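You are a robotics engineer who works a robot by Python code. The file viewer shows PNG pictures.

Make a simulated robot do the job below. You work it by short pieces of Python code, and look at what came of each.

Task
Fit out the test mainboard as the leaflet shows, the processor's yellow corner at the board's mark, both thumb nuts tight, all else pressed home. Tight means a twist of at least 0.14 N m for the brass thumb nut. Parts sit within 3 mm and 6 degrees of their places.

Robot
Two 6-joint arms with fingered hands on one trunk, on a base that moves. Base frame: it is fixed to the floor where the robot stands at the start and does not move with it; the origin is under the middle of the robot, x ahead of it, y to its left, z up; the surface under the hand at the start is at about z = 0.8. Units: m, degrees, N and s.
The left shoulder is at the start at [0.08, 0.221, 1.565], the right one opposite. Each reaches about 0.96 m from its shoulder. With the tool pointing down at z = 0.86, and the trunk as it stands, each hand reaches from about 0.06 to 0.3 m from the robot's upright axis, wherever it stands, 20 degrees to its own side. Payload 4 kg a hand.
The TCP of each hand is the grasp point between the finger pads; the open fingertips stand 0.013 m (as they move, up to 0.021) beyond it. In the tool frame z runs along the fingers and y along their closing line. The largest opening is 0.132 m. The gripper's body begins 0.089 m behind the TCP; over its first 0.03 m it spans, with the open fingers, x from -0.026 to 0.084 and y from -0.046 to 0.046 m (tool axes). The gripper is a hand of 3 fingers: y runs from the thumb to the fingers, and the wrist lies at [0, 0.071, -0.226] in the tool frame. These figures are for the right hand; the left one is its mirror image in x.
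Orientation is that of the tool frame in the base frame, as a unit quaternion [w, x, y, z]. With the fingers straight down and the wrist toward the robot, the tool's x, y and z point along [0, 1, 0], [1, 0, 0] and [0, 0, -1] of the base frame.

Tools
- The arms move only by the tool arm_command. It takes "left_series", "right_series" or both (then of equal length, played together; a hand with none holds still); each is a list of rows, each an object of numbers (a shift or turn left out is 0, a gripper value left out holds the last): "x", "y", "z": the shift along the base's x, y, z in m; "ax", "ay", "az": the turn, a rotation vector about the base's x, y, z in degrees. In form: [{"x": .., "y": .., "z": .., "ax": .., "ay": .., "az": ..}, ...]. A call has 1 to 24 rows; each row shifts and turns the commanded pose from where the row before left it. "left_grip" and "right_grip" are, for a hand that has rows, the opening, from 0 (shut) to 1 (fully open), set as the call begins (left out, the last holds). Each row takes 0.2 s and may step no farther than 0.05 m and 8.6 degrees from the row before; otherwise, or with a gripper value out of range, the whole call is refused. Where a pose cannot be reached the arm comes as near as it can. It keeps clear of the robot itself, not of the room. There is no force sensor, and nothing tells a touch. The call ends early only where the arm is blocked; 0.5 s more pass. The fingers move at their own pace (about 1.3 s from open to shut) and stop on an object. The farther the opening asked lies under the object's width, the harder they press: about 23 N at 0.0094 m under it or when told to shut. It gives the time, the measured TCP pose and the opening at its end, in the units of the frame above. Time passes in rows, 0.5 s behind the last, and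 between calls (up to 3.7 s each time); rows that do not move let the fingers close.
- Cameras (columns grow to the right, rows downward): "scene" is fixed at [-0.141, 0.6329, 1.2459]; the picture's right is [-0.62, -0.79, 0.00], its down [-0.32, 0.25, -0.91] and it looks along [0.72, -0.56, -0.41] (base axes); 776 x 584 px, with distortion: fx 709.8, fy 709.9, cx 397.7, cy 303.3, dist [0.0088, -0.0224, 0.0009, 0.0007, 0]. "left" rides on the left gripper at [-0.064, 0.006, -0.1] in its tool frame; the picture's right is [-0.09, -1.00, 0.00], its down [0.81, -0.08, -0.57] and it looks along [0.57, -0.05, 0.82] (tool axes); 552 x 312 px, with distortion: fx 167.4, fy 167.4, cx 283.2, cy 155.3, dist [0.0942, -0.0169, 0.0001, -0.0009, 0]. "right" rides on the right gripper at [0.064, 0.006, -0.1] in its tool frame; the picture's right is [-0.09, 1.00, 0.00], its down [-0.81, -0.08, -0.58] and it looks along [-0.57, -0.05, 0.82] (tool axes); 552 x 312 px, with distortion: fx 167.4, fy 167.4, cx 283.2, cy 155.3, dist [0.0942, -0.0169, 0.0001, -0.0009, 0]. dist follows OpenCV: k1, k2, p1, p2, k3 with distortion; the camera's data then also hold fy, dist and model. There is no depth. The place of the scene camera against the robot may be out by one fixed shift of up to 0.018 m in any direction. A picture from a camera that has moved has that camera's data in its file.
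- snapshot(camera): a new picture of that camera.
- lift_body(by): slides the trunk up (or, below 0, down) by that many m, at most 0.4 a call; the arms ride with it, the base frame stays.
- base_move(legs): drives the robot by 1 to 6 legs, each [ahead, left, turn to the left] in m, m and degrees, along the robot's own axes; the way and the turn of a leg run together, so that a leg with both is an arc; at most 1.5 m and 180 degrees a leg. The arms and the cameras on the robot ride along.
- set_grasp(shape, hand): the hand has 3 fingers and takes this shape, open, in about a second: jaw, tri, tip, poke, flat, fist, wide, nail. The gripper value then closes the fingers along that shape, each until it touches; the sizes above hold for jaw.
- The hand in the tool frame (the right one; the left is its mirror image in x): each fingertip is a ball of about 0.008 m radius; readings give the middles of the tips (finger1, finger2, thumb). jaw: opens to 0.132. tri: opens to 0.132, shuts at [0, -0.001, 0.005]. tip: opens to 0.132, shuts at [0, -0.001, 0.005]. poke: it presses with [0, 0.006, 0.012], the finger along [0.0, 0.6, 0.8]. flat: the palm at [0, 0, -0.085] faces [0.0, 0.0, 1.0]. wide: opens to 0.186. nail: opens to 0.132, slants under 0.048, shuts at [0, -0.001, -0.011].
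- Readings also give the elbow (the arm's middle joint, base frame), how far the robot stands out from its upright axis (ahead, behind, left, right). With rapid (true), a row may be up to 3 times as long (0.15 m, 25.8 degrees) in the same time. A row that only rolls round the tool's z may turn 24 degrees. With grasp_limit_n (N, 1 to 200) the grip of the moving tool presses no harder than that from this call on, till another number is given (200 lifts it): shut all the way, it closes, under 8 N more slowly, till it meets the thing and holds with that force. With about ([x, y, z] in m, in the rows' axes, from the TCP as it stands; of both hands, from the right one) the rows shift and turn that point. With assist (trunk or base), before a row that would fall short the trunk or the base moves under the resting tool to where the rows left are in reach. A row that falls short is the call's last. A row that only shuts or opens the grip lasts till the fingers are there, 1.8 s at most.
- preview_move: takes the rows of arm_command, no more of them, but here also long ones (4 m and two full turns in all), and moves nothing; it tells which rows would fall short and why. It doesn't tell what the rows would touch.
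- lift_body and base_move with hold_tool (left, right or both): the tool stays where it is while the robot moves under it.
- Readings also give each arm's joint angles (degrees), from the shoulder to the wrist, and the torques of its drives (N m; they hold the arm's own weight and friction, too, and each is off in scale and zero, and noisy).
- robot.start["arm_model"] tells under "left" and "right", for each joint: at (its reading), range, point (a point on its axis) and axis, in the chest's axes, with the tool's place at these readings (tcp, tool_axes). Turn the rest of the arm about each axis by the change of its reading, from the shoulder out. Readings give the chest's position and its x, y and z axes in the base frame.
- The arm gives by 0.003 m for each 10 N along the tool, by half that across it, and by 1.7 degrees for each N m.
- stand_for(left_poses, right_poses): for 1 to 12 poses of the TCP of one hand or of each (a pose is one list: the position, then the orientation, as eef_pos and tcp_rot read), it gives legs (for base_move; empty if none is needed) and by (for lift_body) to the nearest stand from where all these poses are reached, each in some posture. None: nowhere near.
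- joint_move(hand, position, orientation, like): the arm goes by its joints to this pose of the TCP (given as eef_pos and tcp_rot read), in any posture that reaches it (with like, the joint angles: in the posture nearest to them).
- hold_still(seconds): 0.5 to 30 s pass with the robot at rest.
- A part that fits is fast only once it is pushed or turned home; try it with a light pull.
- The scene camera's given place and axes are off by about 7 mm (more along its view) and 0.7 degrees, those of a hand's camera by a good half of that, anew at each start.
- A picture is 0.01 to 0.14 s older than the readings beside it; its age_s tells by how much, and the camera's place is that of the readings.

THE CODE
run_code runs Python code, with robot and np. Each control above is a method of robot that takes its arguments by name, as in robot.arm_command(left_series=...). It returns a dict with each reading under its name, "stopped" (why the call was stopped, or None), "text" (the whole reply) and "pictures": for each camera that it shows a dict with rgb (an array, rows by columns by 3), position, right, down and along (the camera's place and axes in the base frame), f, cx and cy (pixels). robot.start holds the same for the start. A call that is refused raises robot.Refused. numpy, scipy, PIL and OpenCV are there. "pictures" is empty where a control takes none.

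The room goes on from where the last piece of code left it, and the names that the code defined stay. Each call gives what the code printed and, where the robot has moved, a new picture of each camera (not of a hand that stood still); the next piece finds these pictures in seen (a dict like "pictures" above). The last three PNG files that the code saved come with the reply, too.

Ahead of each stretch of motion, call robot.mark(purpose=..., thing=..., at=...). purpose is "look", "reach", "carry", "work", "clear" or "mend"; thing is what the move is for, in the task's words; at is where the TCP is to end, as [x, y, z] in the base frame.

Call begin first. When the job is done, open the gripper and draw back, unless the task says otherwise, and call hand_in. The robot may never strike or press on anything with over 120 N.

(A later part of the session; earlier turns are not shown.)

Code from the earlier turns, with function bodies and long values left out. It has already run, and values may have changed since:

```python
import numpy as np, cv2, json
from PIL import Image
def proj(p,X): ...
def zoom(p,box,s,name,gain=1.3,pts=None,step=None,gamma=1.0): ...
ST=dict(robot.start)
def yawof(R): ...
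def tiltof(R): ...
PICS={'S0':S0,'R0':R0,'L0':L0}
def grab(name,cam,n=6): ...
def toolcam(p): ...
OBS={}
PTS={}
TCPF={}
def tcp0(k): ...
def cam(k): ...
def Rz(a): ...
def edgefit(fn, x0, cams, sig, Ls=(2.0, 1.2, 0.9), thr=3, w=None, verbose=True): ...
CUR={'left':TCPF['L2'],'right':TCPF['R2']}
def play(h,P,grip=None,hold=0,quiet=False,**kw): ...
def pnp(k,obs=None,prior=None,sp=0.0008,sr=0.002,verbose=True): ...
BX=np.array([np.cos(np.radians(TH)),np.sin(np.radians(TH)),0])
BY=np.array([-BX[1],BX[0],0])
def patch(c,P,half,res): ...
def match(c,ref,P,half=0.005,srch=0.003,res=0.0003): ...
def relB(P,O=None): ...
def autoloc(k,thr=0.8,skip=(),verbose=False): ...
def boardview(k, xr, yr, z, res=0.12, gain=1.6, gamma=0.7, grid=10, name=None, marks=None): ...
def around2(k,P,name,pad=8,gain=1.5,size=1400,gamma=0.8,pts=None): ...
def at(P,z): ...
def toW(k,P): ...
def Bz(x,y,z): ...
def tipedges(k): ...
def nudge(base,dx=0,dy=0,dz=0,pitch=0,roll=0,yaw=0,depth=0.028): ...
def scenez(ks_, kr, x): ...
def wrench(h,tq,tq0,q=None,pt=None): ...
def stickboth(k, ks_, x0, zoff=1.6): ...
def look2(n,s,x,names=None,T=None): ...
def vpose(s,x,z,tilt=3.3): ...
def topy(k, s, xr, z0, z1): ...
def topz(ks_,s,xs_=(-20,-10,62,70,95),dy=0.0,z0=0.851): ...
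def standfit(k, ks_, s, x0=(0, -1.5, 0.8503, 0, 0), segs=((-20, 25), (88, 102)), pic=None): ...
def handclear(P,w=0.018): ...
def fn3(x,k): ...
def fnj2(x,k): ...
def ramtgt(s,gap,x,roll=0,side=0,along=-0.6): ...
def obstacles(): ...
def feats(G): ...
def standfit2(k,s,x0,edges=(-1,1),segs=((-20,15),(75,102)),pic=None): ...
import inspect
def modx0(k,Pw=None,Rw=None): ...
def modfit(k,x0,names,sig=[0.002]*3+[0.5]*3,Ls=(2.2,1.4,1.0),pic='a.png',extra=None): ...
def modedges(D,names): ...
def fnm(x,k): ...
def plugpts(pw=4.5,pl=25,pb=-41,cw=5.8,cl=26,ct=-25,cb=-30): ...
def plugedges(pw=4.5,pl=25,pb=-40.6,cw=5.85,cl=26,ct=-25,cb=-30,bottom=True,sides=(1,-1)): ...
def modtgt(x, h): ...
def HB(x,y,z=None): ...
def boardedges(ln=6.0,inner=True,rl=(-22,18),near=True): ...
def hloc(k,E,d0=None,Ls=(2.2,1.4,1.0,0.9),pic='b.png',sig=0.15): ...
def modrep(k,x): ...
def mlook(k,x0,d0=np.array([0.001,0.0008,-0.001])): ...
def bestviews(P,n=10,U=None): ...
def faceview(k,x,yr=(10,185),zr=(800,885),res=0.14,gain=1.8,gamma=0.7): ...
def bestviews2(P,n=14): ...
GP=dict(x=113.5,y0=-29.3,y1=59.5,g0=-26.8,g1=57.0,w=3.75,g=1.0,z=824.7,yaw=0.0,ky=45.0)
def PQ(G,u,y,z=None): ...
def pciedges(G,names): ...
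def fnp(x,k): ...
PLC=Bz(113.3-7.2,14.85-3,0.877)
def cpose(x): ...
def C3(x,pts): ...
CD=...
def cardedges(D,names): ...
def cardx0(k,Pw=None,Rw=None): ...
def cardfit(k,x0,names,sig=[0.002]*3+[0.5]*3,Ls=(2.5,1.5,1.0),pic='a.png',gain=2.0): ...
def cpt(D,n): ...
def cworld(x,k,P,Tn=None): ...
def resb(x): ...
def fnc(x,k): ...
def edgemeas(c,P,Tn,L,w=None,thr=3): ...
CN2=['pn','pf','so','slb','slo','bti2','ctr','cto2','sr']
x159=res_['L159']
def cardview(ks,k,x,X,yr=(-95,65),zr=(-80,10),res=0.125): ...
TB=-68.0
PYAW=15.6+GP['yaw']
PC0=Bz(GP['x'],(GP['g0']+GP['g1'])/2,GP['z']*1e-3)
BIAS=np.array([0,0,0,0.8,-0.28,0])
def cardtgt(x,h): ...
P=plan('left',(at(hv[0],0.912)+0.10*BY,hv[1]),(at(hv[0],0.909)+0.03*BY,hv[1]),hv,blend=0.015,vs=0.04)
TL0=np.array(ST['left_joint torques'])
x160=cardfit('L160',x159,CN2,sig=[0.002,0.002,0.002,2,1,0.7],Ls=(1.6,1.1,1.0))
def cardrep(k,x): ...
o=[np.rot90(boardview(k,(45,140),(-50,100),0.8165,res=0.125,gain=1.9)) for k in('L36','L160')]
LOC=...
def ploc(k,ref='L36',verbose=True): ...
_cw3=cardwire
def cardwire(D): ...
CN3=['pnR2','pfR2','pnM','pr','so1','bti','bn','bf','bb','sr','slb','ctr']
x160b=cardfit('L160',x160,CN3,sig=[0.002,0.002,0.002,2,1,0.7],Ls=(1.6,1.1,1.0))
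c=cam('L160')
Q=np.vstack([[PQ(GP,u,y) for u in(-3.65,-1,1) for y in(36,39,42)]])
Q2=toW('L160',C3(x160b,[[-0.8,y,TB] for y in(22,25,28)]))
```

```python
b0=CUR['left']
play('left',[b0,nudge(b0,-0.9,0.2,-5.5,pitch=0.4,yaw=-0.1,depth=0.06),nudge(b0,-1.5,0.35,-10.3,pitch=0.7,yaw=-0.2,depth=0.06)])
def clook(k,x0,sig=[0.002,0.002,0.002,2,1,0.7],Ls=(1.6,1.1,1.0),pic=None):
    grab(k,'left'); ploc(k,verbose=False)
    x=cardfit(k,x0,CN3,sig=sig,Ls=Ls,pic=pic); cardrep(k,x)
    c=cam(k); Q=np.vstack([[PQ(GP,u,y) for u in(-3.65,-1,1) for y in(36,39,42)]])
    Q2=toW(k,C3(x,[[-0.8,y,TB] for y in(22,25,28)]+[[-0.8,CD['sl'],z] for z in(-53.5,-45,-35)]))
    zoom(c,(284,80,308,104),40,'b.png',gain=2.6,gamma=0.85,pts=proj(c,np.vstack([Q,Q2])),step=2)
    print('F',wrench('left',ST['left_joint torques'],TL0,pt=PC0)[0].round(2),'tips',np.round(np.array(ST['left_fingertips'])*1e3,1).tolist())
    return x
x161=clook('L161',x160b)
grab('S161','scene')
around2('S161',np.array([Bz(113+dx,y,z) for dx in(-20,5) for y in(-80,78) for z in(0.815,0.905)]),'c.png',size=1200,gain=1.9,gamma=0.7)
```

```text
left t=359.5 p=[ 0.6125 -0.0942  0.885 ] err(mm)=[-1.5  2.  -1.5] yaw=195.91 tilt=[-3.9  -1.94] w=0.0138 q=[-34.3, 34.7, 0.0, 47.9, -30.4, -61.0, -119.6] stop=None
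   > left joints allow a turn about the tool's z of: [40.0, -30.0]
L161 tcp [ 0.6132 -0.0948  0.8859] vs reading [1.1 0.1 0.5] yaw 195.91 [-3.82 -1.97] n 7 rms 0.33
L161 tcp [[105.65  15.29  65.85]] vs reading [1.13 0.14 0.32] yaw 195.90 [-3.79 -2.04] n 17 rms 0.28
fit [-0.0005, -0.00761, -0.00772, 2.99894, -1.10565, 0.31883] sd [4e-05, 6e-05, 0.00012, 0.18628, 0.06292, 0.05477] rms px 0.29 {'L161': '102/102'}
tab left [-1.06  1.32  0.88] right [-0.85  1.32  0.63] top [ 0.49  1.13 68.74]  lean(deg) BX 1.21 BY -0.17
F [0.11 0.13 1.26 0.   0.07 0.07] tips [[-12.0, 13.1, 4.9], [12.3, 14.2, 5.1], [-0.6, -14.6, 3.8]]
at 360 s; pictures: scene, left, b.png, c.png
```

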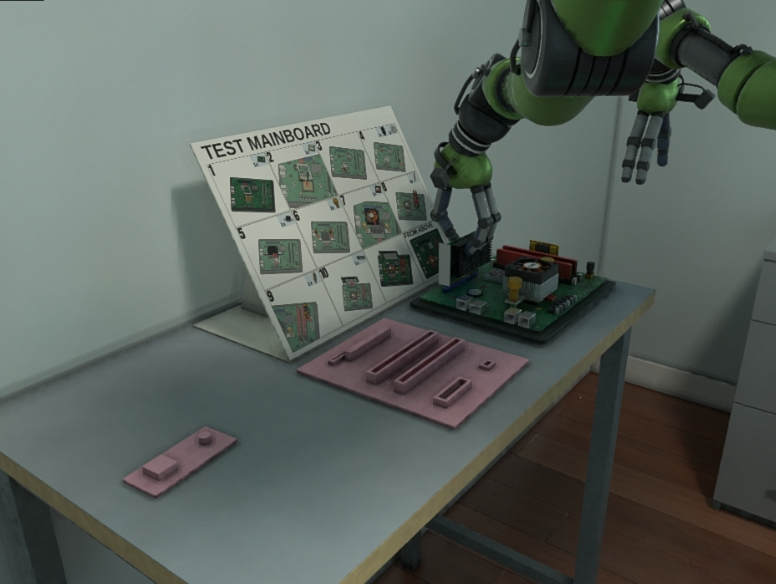

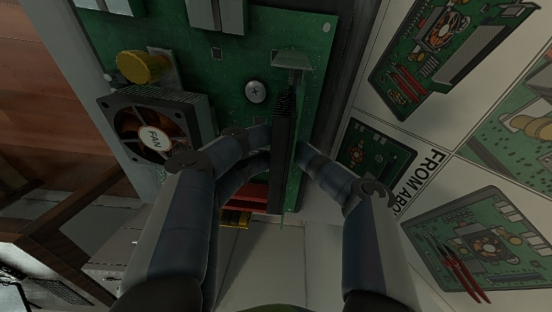

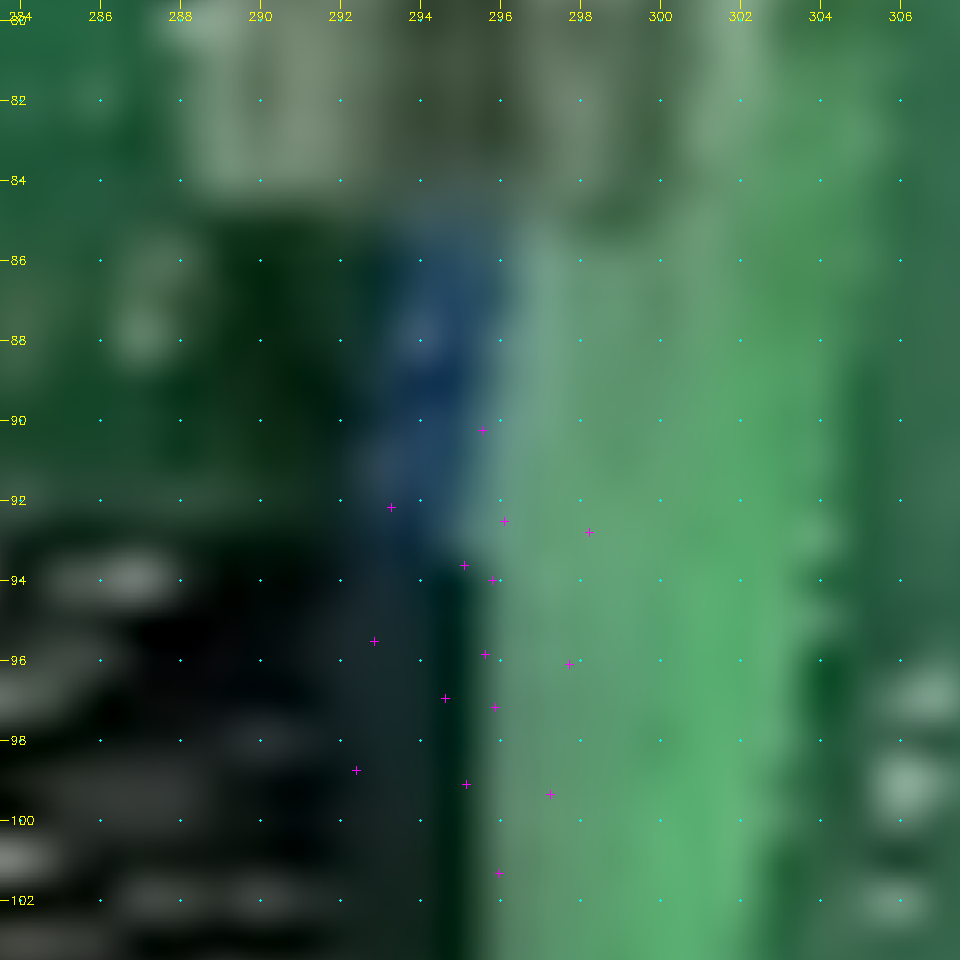

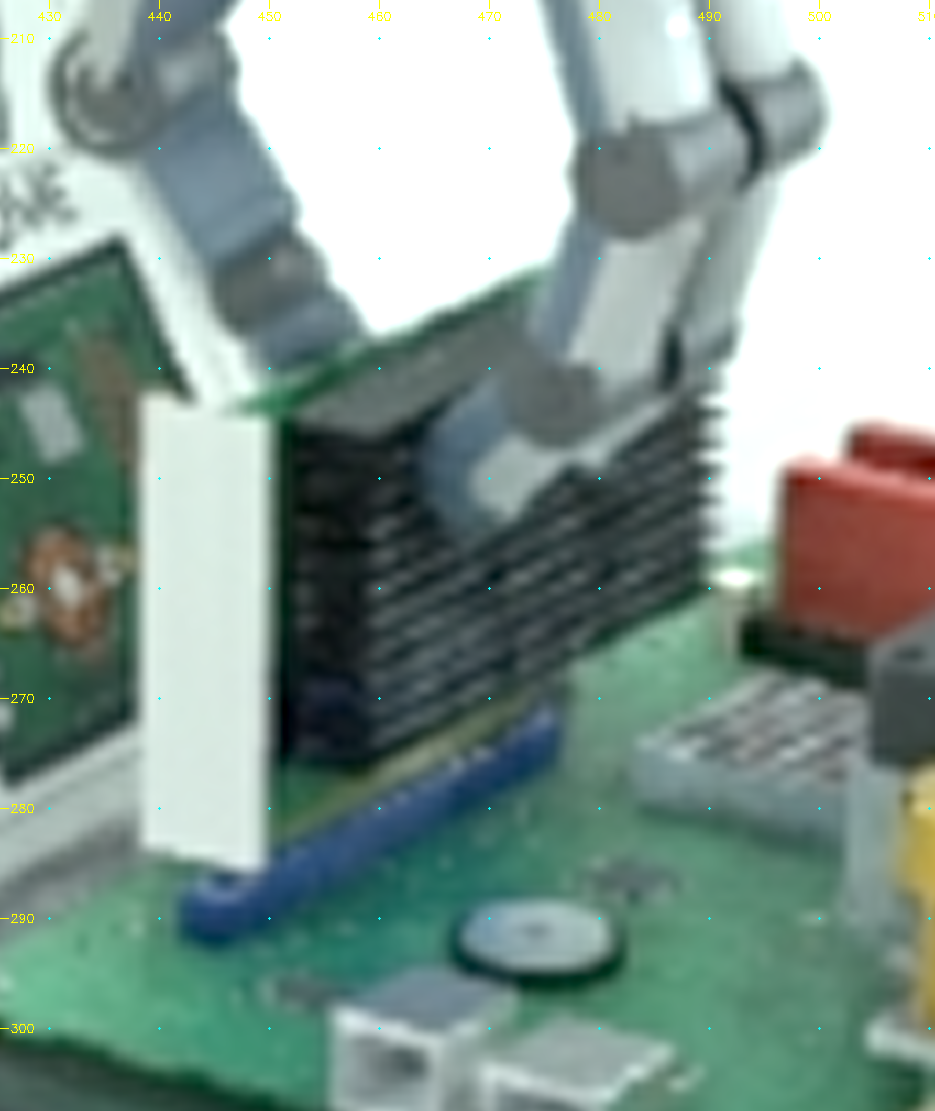

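```python
b1=CUR['left']
play('left',[b1,nudge(b1,0.7,-1.3,0.3,pitch=-0.9,depth=0.06)],hold=1)
x162=clook('L162',x161)
```

```text
left t=360.1 p=[ 0.615  -0.097   0.8864] err(mm)=[ 0.9  0.5 -0.4] yaw=195.35 tilt=[-3.38 -1.6 ] w=0.0138 q=[-34.6, 34.4, 0.0, 48.4, -30.9, -60.8, -119.6] stop=None
   > left joints allow a turn about the tool's z of: [40.0, -30.0]
L162 tcp [ 0.6132 -0.0968  0.887 ] vs reading [-1.1  0.4  0.4] yaw 195.36 [-3.29 -1.73] n 8 rms 0.37
L162 tcp [[105.02  13.39  67.11]] vs reading [-1.21  0.5   0.41] yaw 195.35 [-3.21 -1.79] n 16 rms 0.29
fit [-0.00049, -0.00766, -0.00759, 3.0825, -1.11141, 0.2944] sd [3e-05, 5e-05, 0.00012, 0.14428, 0.05715, 0.04928] rms px 0.29 {'L162': '101/102'}
tab left [-0.46 -0.6   2.13] right [-1.02 -0.6   1.79] top [-0.16 -0.87 69.96]  lean(deg) BX 0.49 BY -0.23
F [ 0.47 -0.06  0.35  0.01  0.17  0.  ] tips [[-12.0, 13.1, 4.9], [12.3, 14.2, 5.1], [-0.6, -14.6, 3.8]]
at 360 s; pictures: scene, b.png
```

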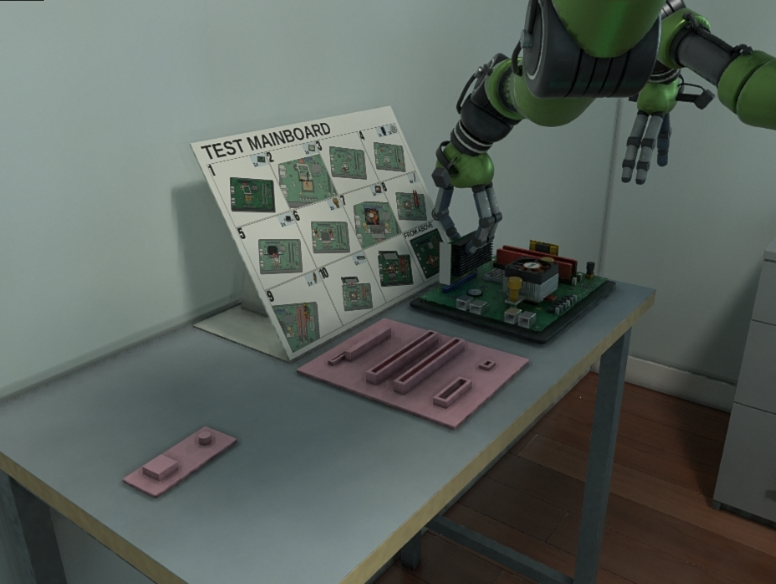

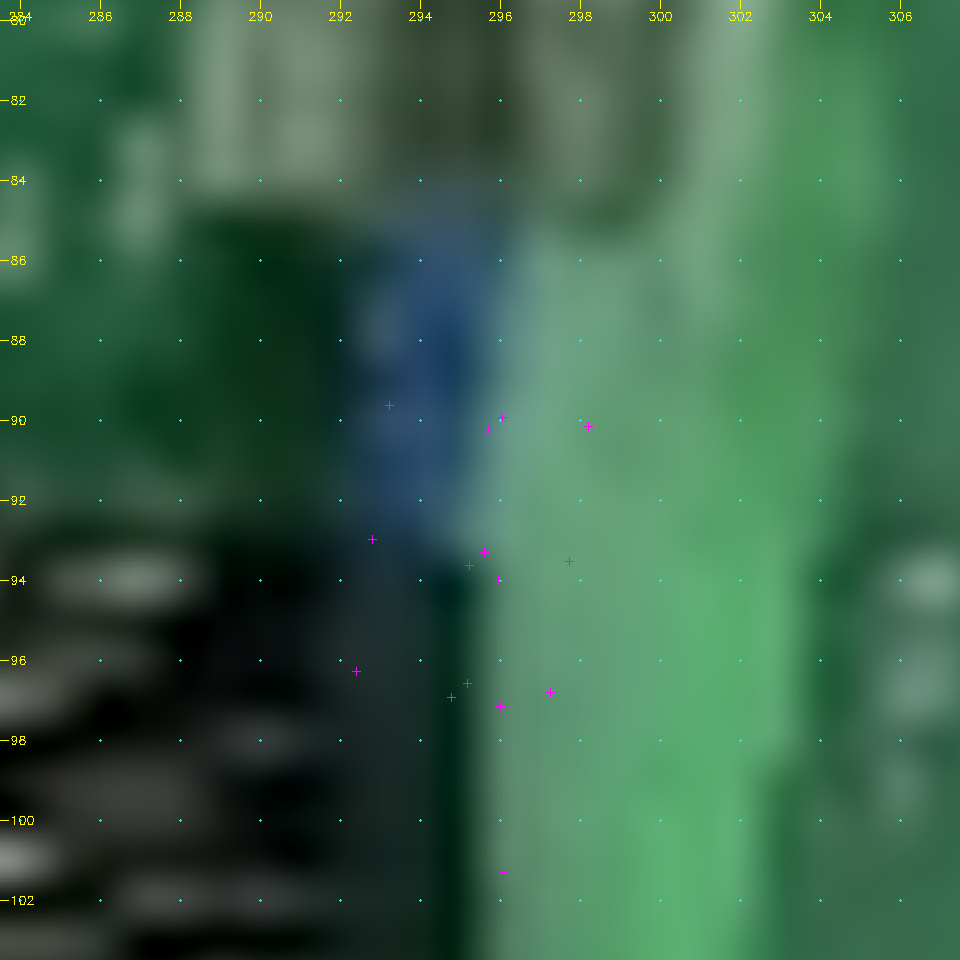

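```python
b2=CUR['left']
play('left',[b2]+[nudge(b2,0,0,-z) for z in(1.2,2.6,4.0)])
x163=clook('L163',x162)
grab('S163','scene')
around2('S163',np.array([Bz(113+dx,y,z) for dx in(-20,5) for y in(-80,78) for z in(0.815,0.905)]),'c.png',size=1200,gain=1.9,gamma=0.7)
```

```text
left t=361.1 p=[ 0.6133 -0.0967  0.8848] err(mm)=[-0.8  0.8  2. ] yaw=195.34 tilt=[-3.29 -1.67] w=0.0138 q=[-34.7, 34.8, 0.0, 47.2, -31.2, -60.1, -119.1] stop=None
   > left joints allow a turn about the tool's z of: [40.0, -30.0]
L163 tcp [ 0.6134 -0.0973  0.8839] vs reading [ 0.3 -0.5 -0.4] yaw 195.40 [-3.17 -1.72] n 8 rms 0.34
L163 tcp [[105.17  12.83  63.67]] vs reading [ 0.36 -0.45 -0.69] yaw 195.38 [-3.15 -1.79] n 16 rms 0.30
fit [-0.0004, -0.00743, -0.00799, 3.663, -1.72141, 0.22019] sd [3e-05, 5e-05, 0.00013, 0.14528, 0.05118, 0.04707] rms px 0.28 {'L163': '101/102'}
tab left [ 0.16 -0.54 -0.44] right [-0.26 -0.53 -1.66] top [-0.23 -1.51 66.94]  lean(deg) BX -0.15 BY -0.82
F [ 0.54  0.01 -1.85  0.01  0.09  0.05] tips [[-12.0, 13.7, 5.2], [12.3, 14.2, 5.1], [-0.6, -14.6, 3.8]]
at 361 s; pictures: scene, left, b.png, c.png
```

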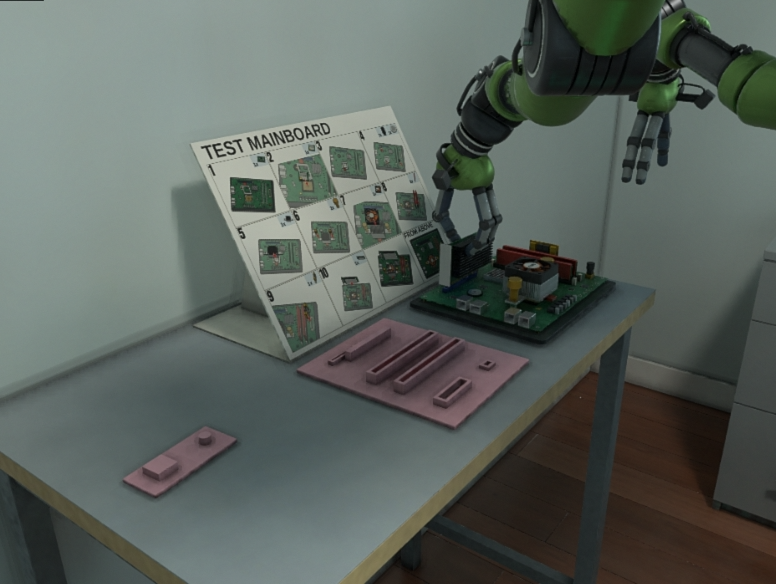

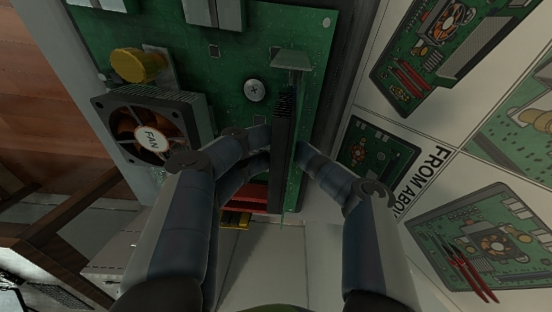

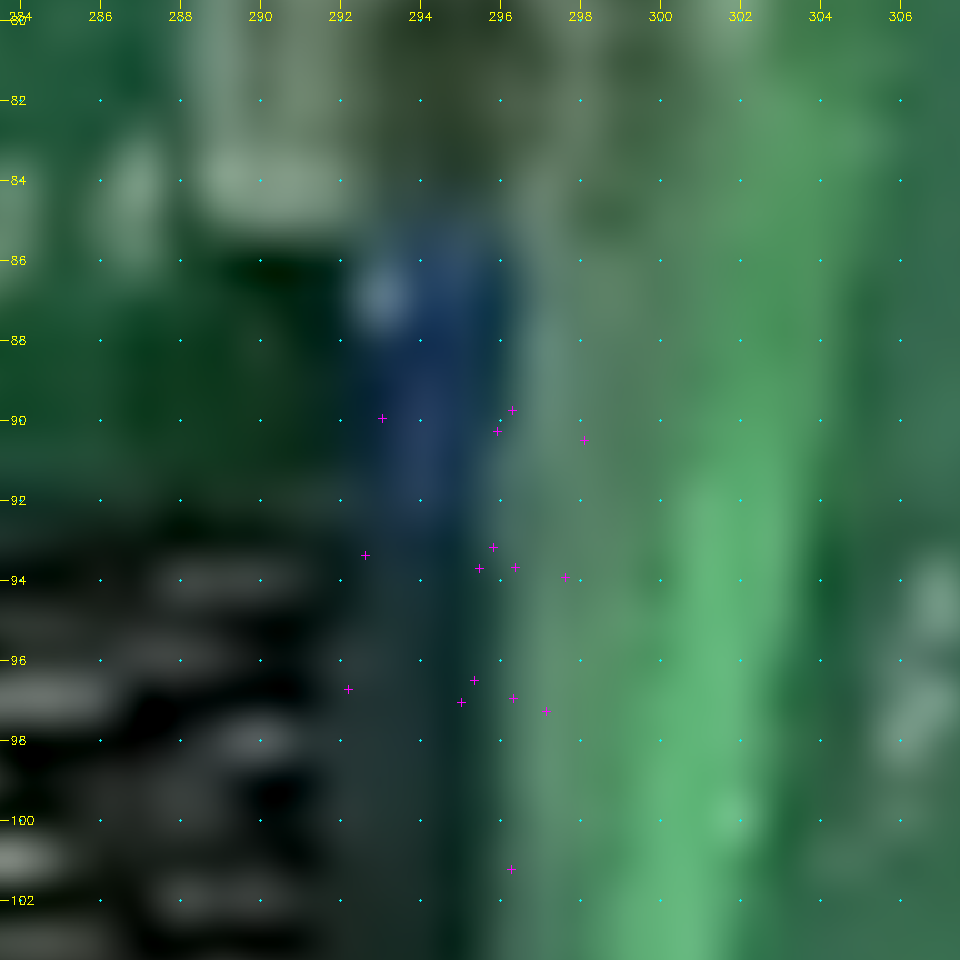

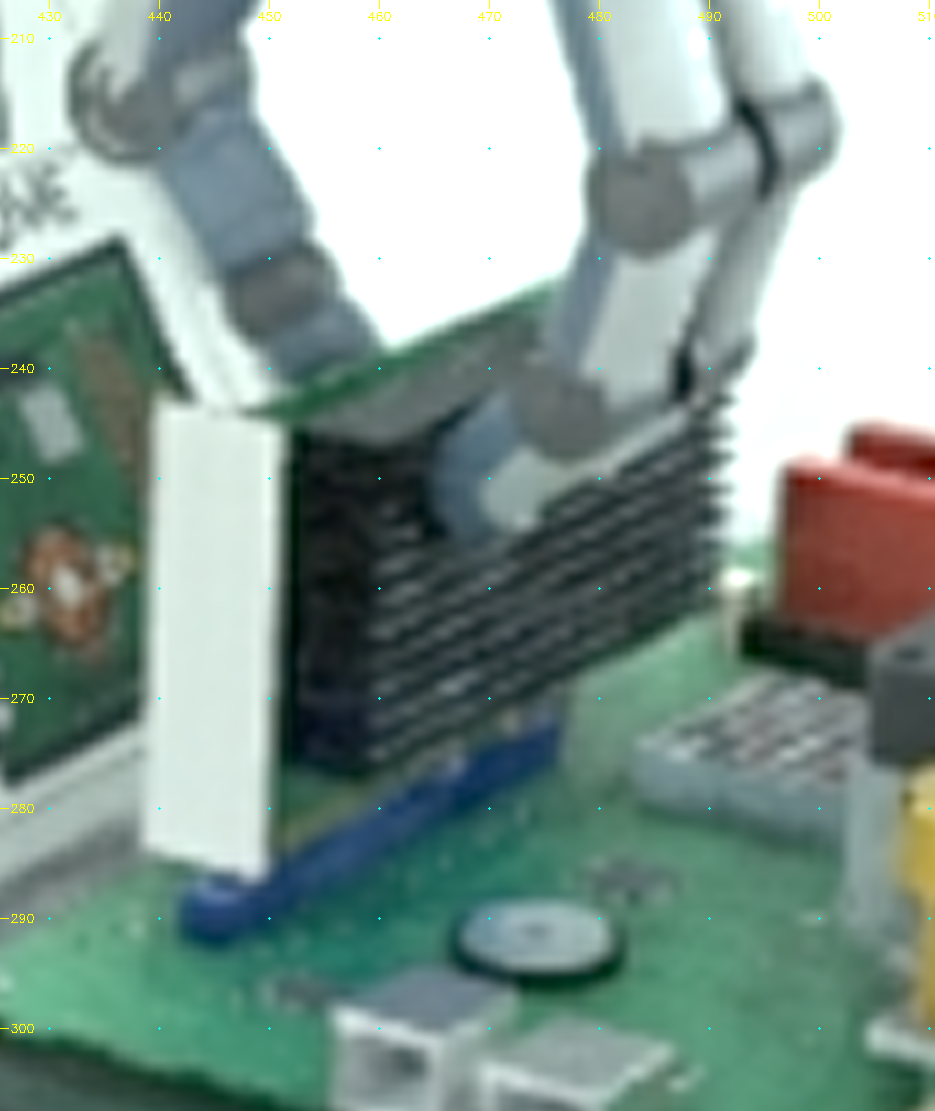

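```python
b3=CUR['left']
play('left',[b3]+[nudge(b3,0,0,-z) for z in(1.0,2.0)])
x164=clook('L164',x163+[0,0,0,0,-0.3,0],Ls=(2.0,1.3,1.0))
```

```text
left t=361.8 p=[ 0.6132 -0.0959  0.8823] err(mm)=[-0.9  1.6  1.5] yaw=195.34 tilt=[-3.29 -1.67] w=0.0138 q=[-34.7, 34.8, 0.0, 47.1, -31.3, -60.0, -118.9] stop=None
   > left joints allow a turn about the tool's z of: [40.0, -30.0]
L164 tcp [ 0.6131 -0.0972  0.8828] vs reading [-0.3 -0.7  0.4] yaw 195.41 [-3.26 -1.64] n 7 rms 0.33
L164 tcp [[104.84  12.87  63.23]] vs reading [-0.34 -0.72  0.69] yaw 195.39 [-3.14 -1.64] n 15 rms 0.33
fit [-0.00043, -0.00732, -0.00848, 4.03297, -1.47502, 0.24743] sd [4e-05, 5e-05, 0.00013, 0.15332, 0.0599, 0.04489] rms px 0.31 {'L164': '102/102'}
tab left [ 0.26 -0.61 -0.45] right [-0.18 -0.6  -1.52] top [-0.63 -1.46 67.01]  lean(deg) BX -0.57 BY -0.72
F [ 0.81 -0.51 -5.55  0.    0.06  0.03] tips [[-12.0, 13.7, 5.2], [12.3, 14.2, 5.1], [-0.6, -14.6, 3.8]]
at 362 s; pictures: scene, b.png
```

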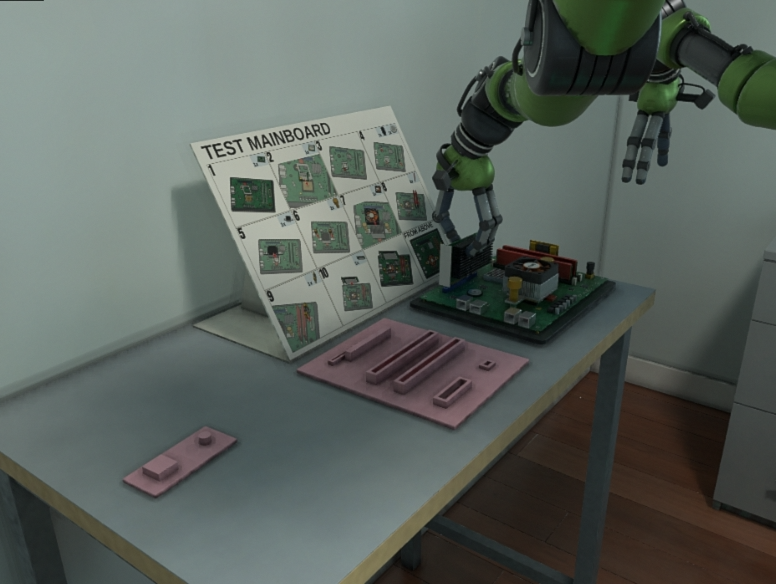

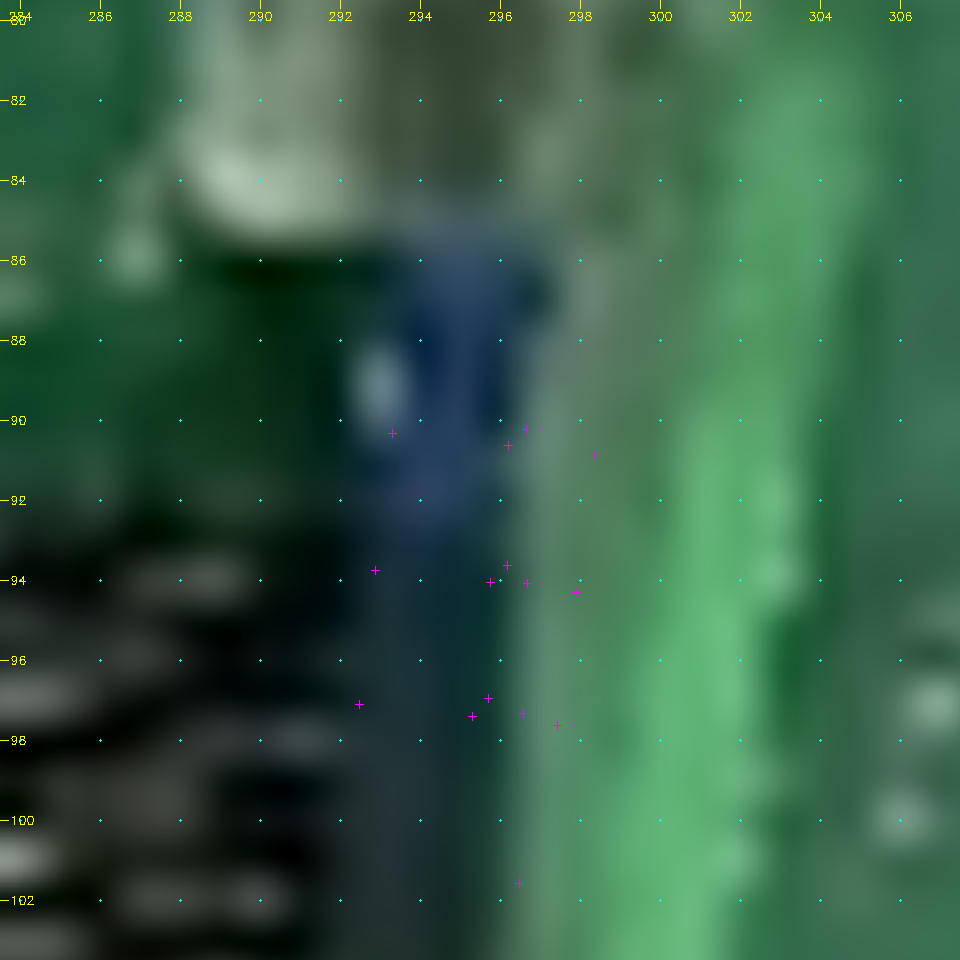

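```python
robot.mark(purpose='work',thing='graphics card',at=at(PLC,0.876).tolist())
b4=CUR['left']
play('left',[b4]+[nudge(b4,-0.1*z,0.1*z,-z) for z in(1.8,3.6)],grasp_limit_n=22)
x165=clook('L165',x164+[0,0,-0.0005,0,0,0],Ls=(2.0,1.3,1.0),pic='a.png')
```

```text
left t=362.7 p=[ 0.6132 -0.098   0.8819] err(mm)=[-0.5 -0.7  4.7] yaw=195.50 tilt=[-3.13 -1.65] w=0.0149 q=[-34.7, 35.0, 0.0, 46.1, -31.5, -59.4, -118.4] stop=None
   > left joints allow a turn about the tool's z of: [40.0, -30.0]
L165 tcp [ 0.6125 -0.0978  0.8805] vs reading [-1.   0.5 -0.9] yaw 195.45 [-3.1  -1.71] n 10 rms 0.42
L165 tcp [[104.16  12.58  60.7 ]] vs reading [-1.    0.58 -0.86] yaw 195.41 [-3.04 -1.84] n 15 rms 0.31
fit [-0.00041, -0.00629, -0.01121, 5.30426, -2.29058, 0.19003] sd [4e-05, 5e-05, 0.00018, 0.16801, 0.06333, 0.04743] rms px 0.33 {'L165': '98/102'}
tab left [ 0.19 -0.13  0.31] right [-0.1  -0.1  -1.67] top [-2.19 -1.68 67.26]  lean(deg) BX -1.89 BY -1.32
F [ 1.78  0.23 -7.37 -0.    0.18  0.04] tips [[-12.0, 13.7, 5.2], [12.3, 14.2, 5.1], [0.1, -13.8, 3.6]]
at 363 s; pictures: scene, t.png, a.png, b.png
```

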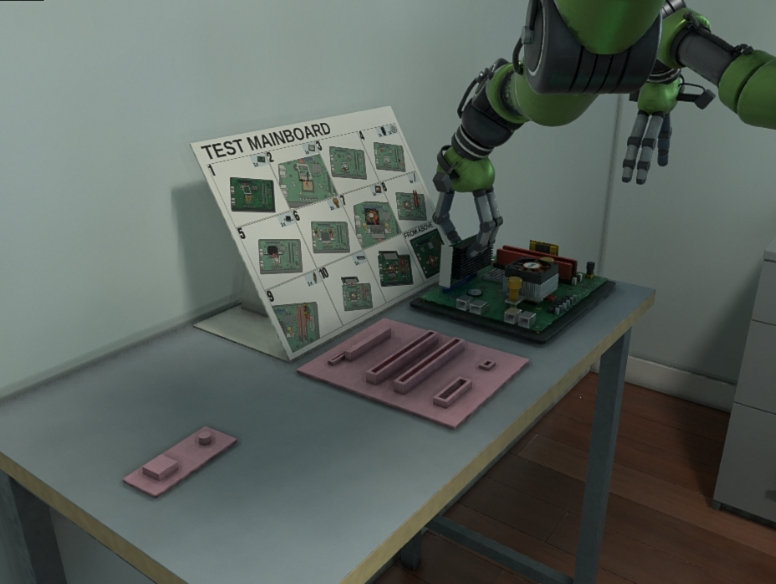

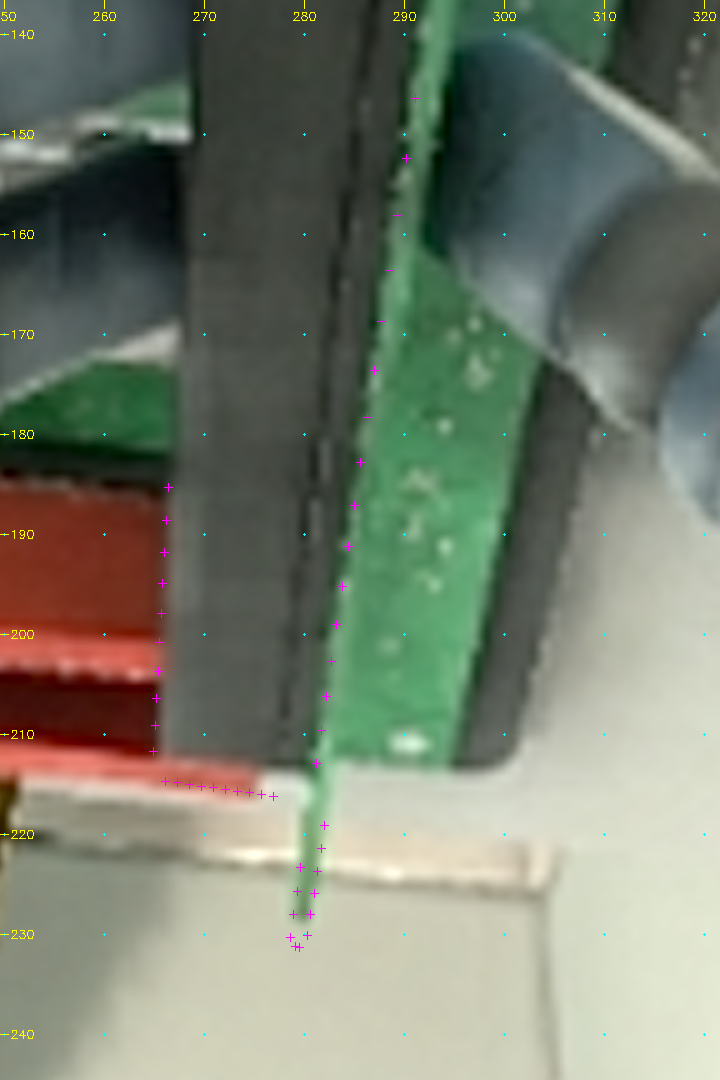

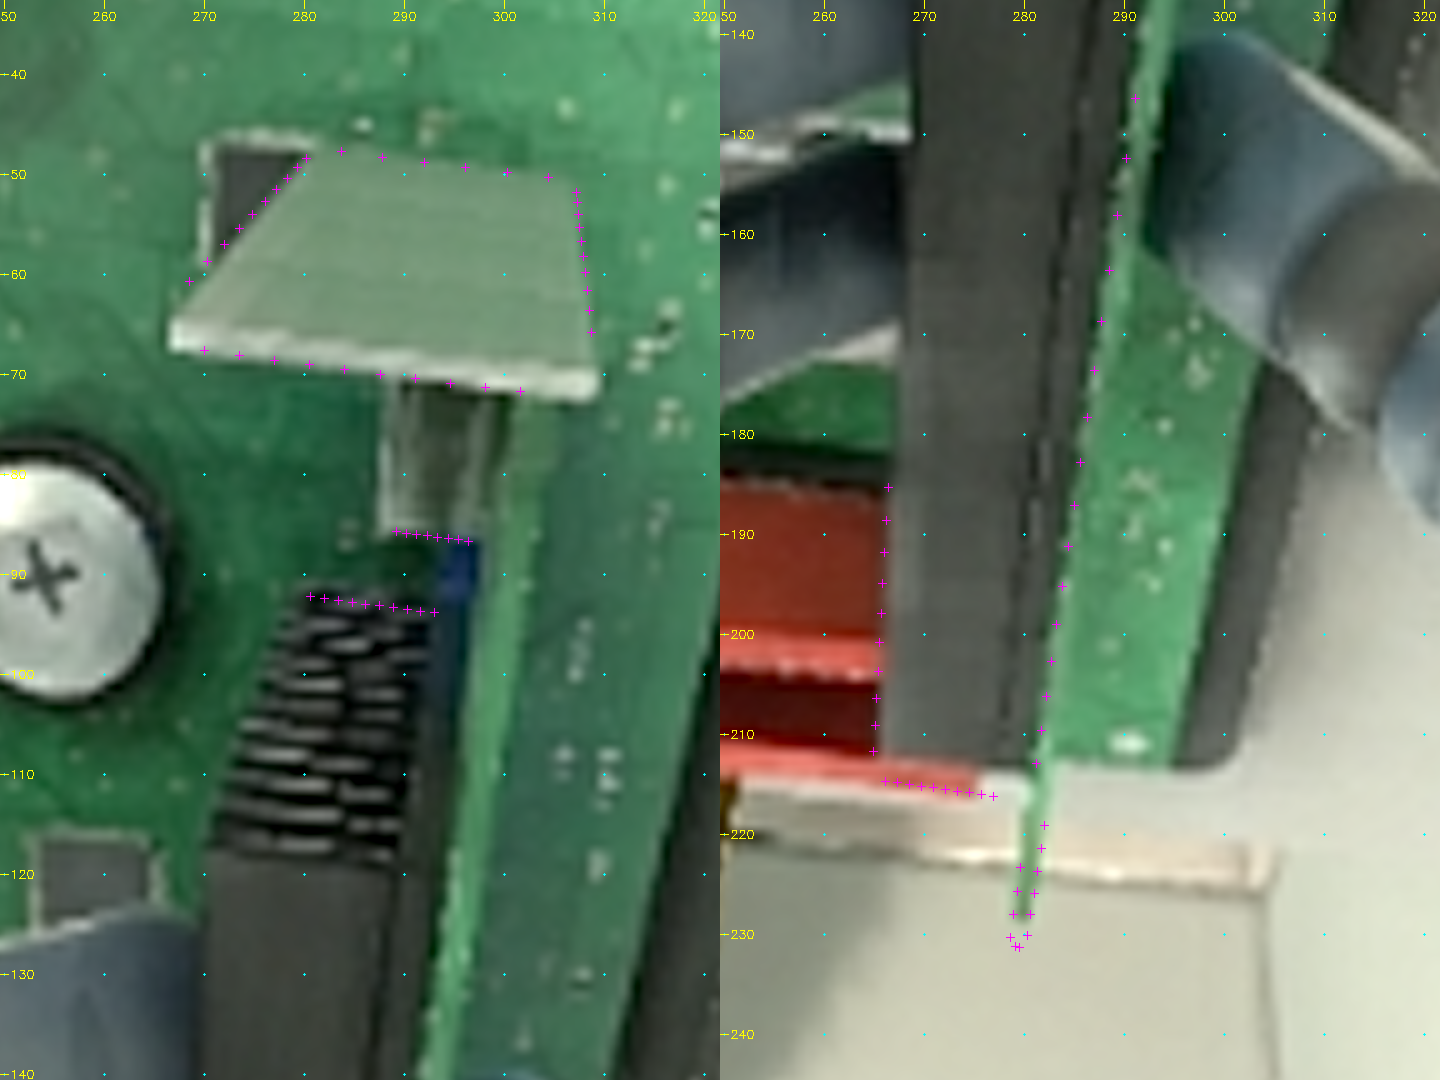

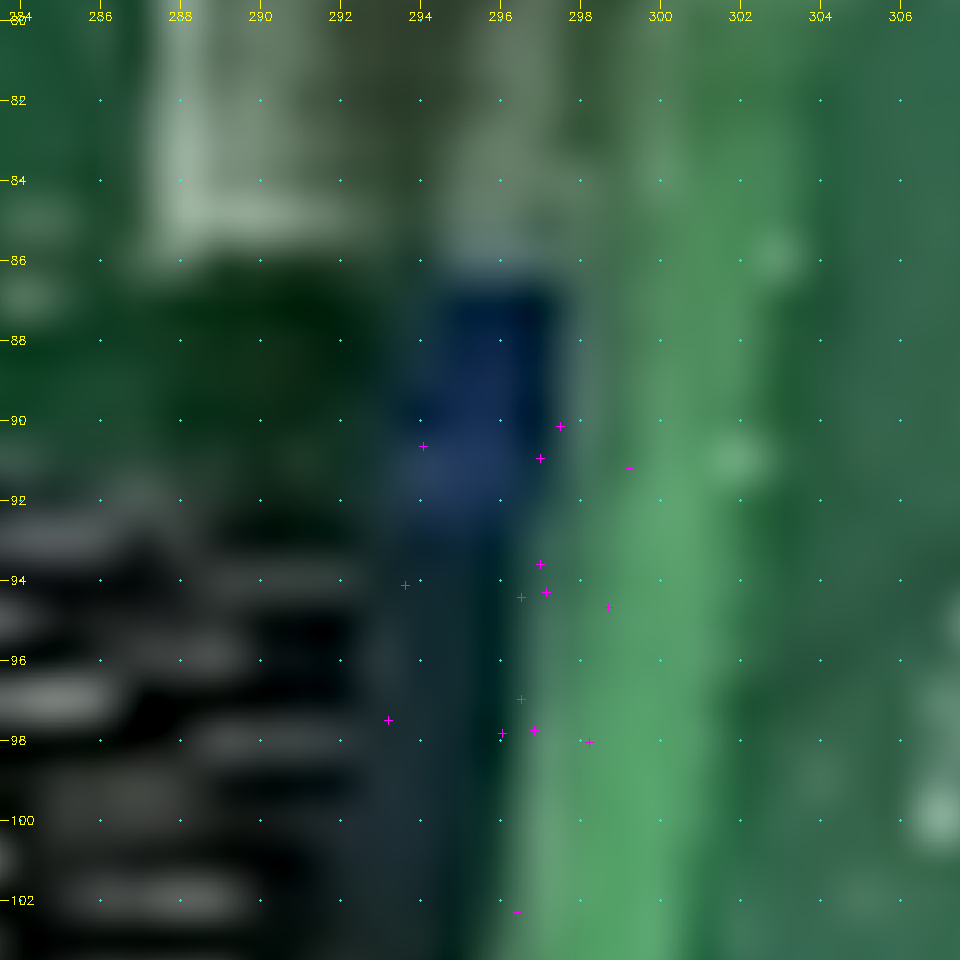

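```python
x165=cardfit('L165',np.array([-0.0002,-0.0065,-0.0092,5.2,-2.9,0.2]),CN3,sig=[0.002,0.002,0.002,2,1,0.7],Ls=(1.3,1.0,1.0),pic='a.png'); cardrep('L165',x165)
grab('S165','scene')
around2('S165',np.array([Bz(113+dx,y,z) for dx in(-20,5) for y in(-80,78) for z in(0.815,0.905)]),'c.png',size=1200,gain=1.9,gamma=0.7)
```

```text
fit [-0.0001, -0.00653, -0.00887, 5.06869, -2.65548, 0.22859] sd [3e-05, 5e-05, 0.00012, 0.15479, 0.05438, 0.04338] rms px 0.25 {'L165': '102/102'}
tab left [ 0.06 -0.05 -1.76] right [-0.32 -0.01 -4.28] top [-2.09 -2.03 64.92]  lean(deg) BX -1.66 BY -1.68
at 363 s; pictures: t.png, a.png, c.png
```

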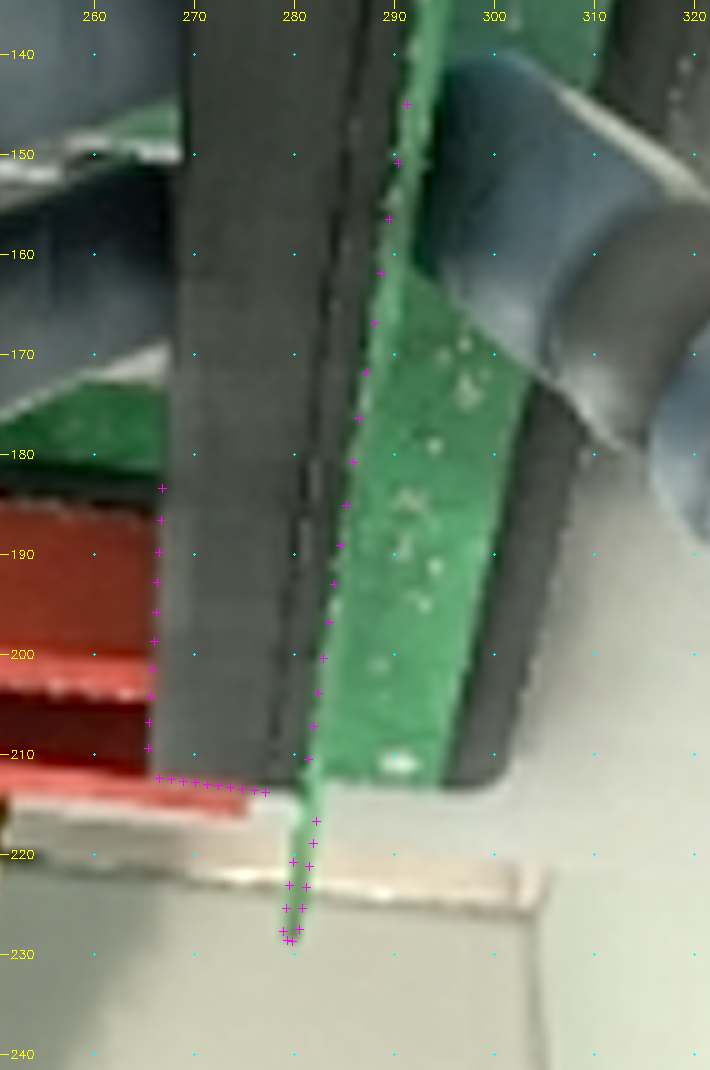

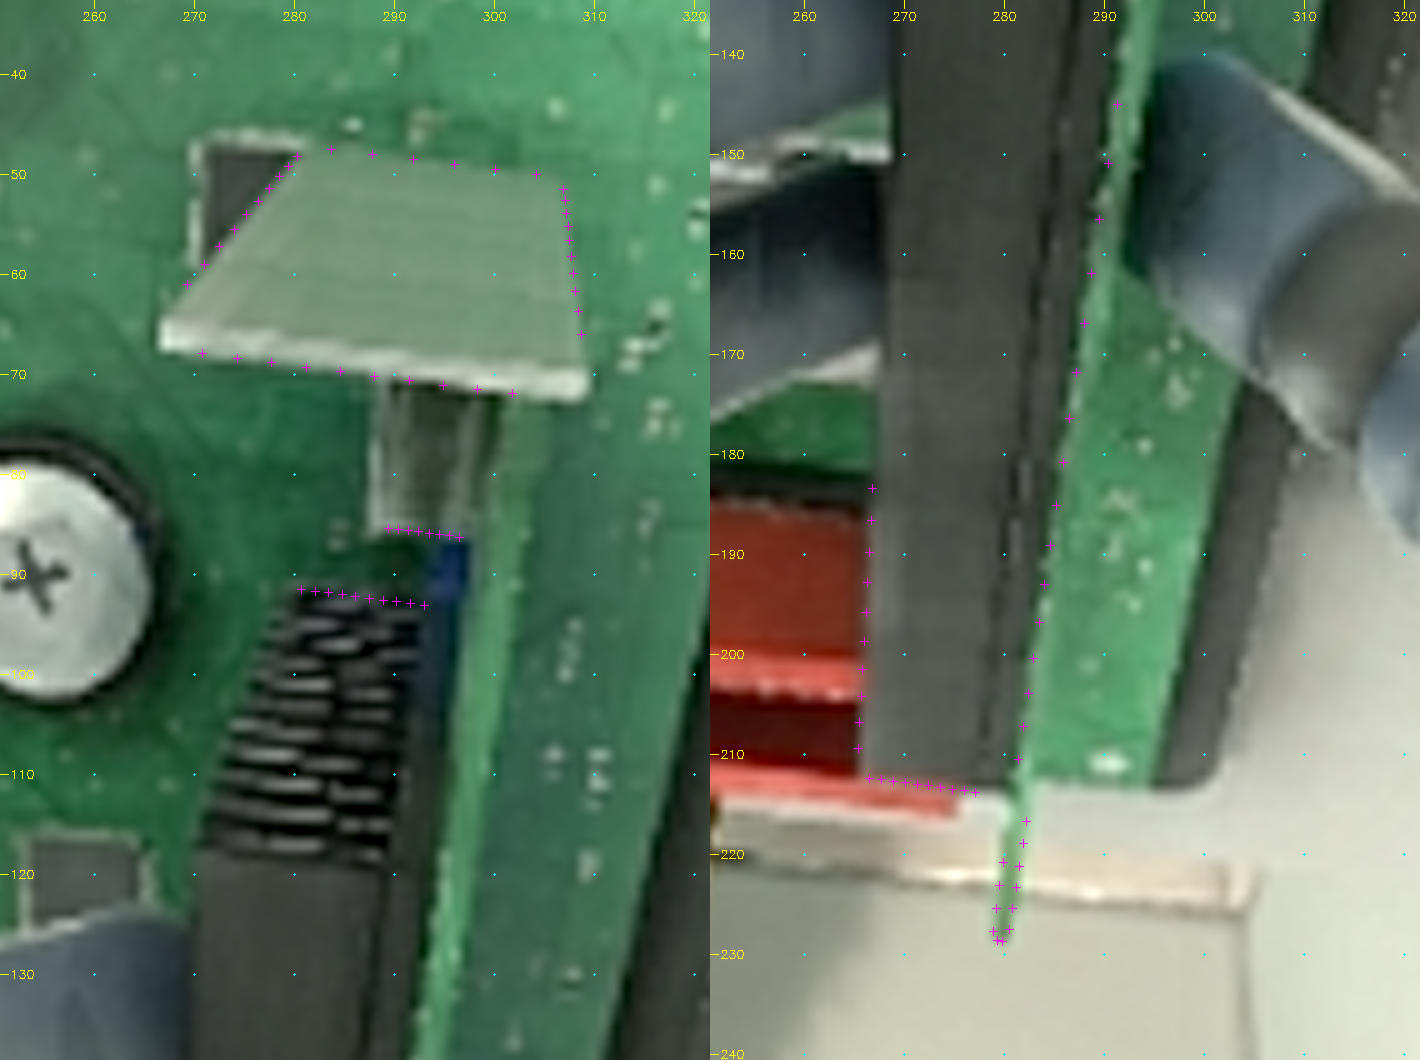

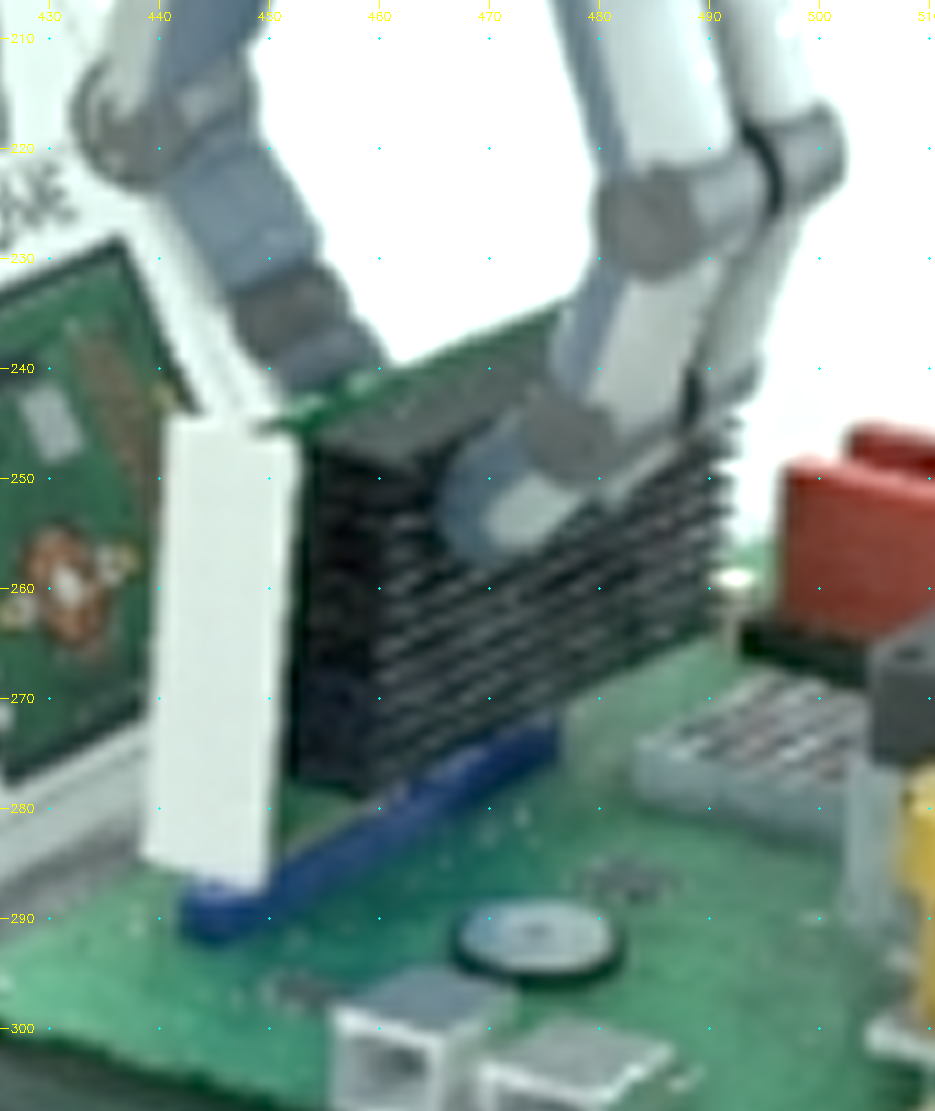

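```python
b5=CUR['left']
play('left',[b5,nudge(b5,1.0,1.1,-0.8),nudge(b5,1.7,1.8,-2.2),nudge(b5,1.8,1.9,-3.6)])
def clook2(k,x0,**kw):
    grab(k,'left'); ploc(k,verbose=False); best=None
    # start from the pose that the slot dictates, for several depths and pitches; keep the best edge match
    tc=toolcam(PICS[k]); out=[]
    for dp in(-0.8,0,0.8,1.6):
        for dz in(-0.0012,0,0.0012):
            def fn(x,kk):
                P,Tn=cardedges(CD,CN3); return C3(x,P),Tn@cpose(x)[1].T
            x=edgefit(fn,x0+[0,0,dz,0,dp,0],{k:tc},[0.002,0.002,0.002,2,1,0.7],Ls=(1.8,1.1,1.0),verbose=False)
            ok,q,N=edgemeas(tc,*fn(x,k),1.0); e=np.abs(((proj(tc,fn(x,k)[0])-q)*N).sum(1)); e[~ok]=1
            out.append((np.minimum(e,0.8).mean(),x))
    out.sort(key=lambda a:a[0]); print([round(o[0],3) for o in out])
    x=cardfit(k,out[0][1],CN3,sig=[0.002,0.002,0.002,2,1,0.7],Ls=(1.0,),pic='a.png'); cardrep(k,x)
    print('F',wrench('left',ST['left_joint torques'],TL0,pt=PC0)[0].round(2),'tips',np.round(np.array(ST['left_fingertips'])*1e3,1).tolist())
    ks='S'+k[1:]; grab(ks,'scene')
    around2(ks,np.array([Bz(113+dx,y,z) for dx in(-20,5) for y in(-80,78) for z in(0.815,0.905)]),'c.png',size=1000,gain=1.9,gamma=0.7)
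    import os; os.remove('t.png')
    return x
x166=clook2('L166',x165)
```

```text
left t=363.6 p=[ 0.6142 -0.0973  0.8794] err(mm)=[-0.7 -2.3  5.8] yaw=195.50 tilt=[-3.26 -1.83] w=0.0155 q=[-34.5, 35.3, 0.0, 45.4, -31.4, -58.8, -118.4] stop=None
   > left joints allow a turn about the tool's z of: [40.0, -30.0]
L166 tcp [ 0.6139 -0.0974  0.8792] vs reading [ 0.1 -0.7 -0. ] yaw 195.42 [-3.17 -1.81] n 7 rms 0.27
L166 tcp [[105.59  12.5   59.32]] vs reading [ 0.1  -0.72 -0.03] yaw 195.41 [-3.14 -1.81] n 14 rms 0.29
[np.float64(0.217), np.float64(0.217), np.float64(0.217), np.float64(0.217), np.float64(0.217), np.float64(0.217), np.float64(0.217), np.float64(0.218), np.float64(0.223), np.float64(0.333), np.float64(0.34), np.float64(0.343)]
fit [7e-05, -0.00646, -0.00914, 4.14624, -2.87637, 0.16374] sd [3e-05, 5e-05, 0.00012, 0.14564, 0.05416, 0.04533] rms px 0.27 {'L166': '101/102'}
tab left [ 0.22  0.03 -2.69] right [-0.1   0.08 -5.61] top [-0.7  -2.28 63.8 ]  lean(deg) BX -0.65 BY -1.96
F [  4.25   1.79 -12.53  -0.02   0.29   0.08] tips [[-12.0, 14.0, 3.8], [12.3, 14.1, 3.9], [0.3, -12.2, 2.9]]
at 364 s; pictures: scene, a.png, c.png
```

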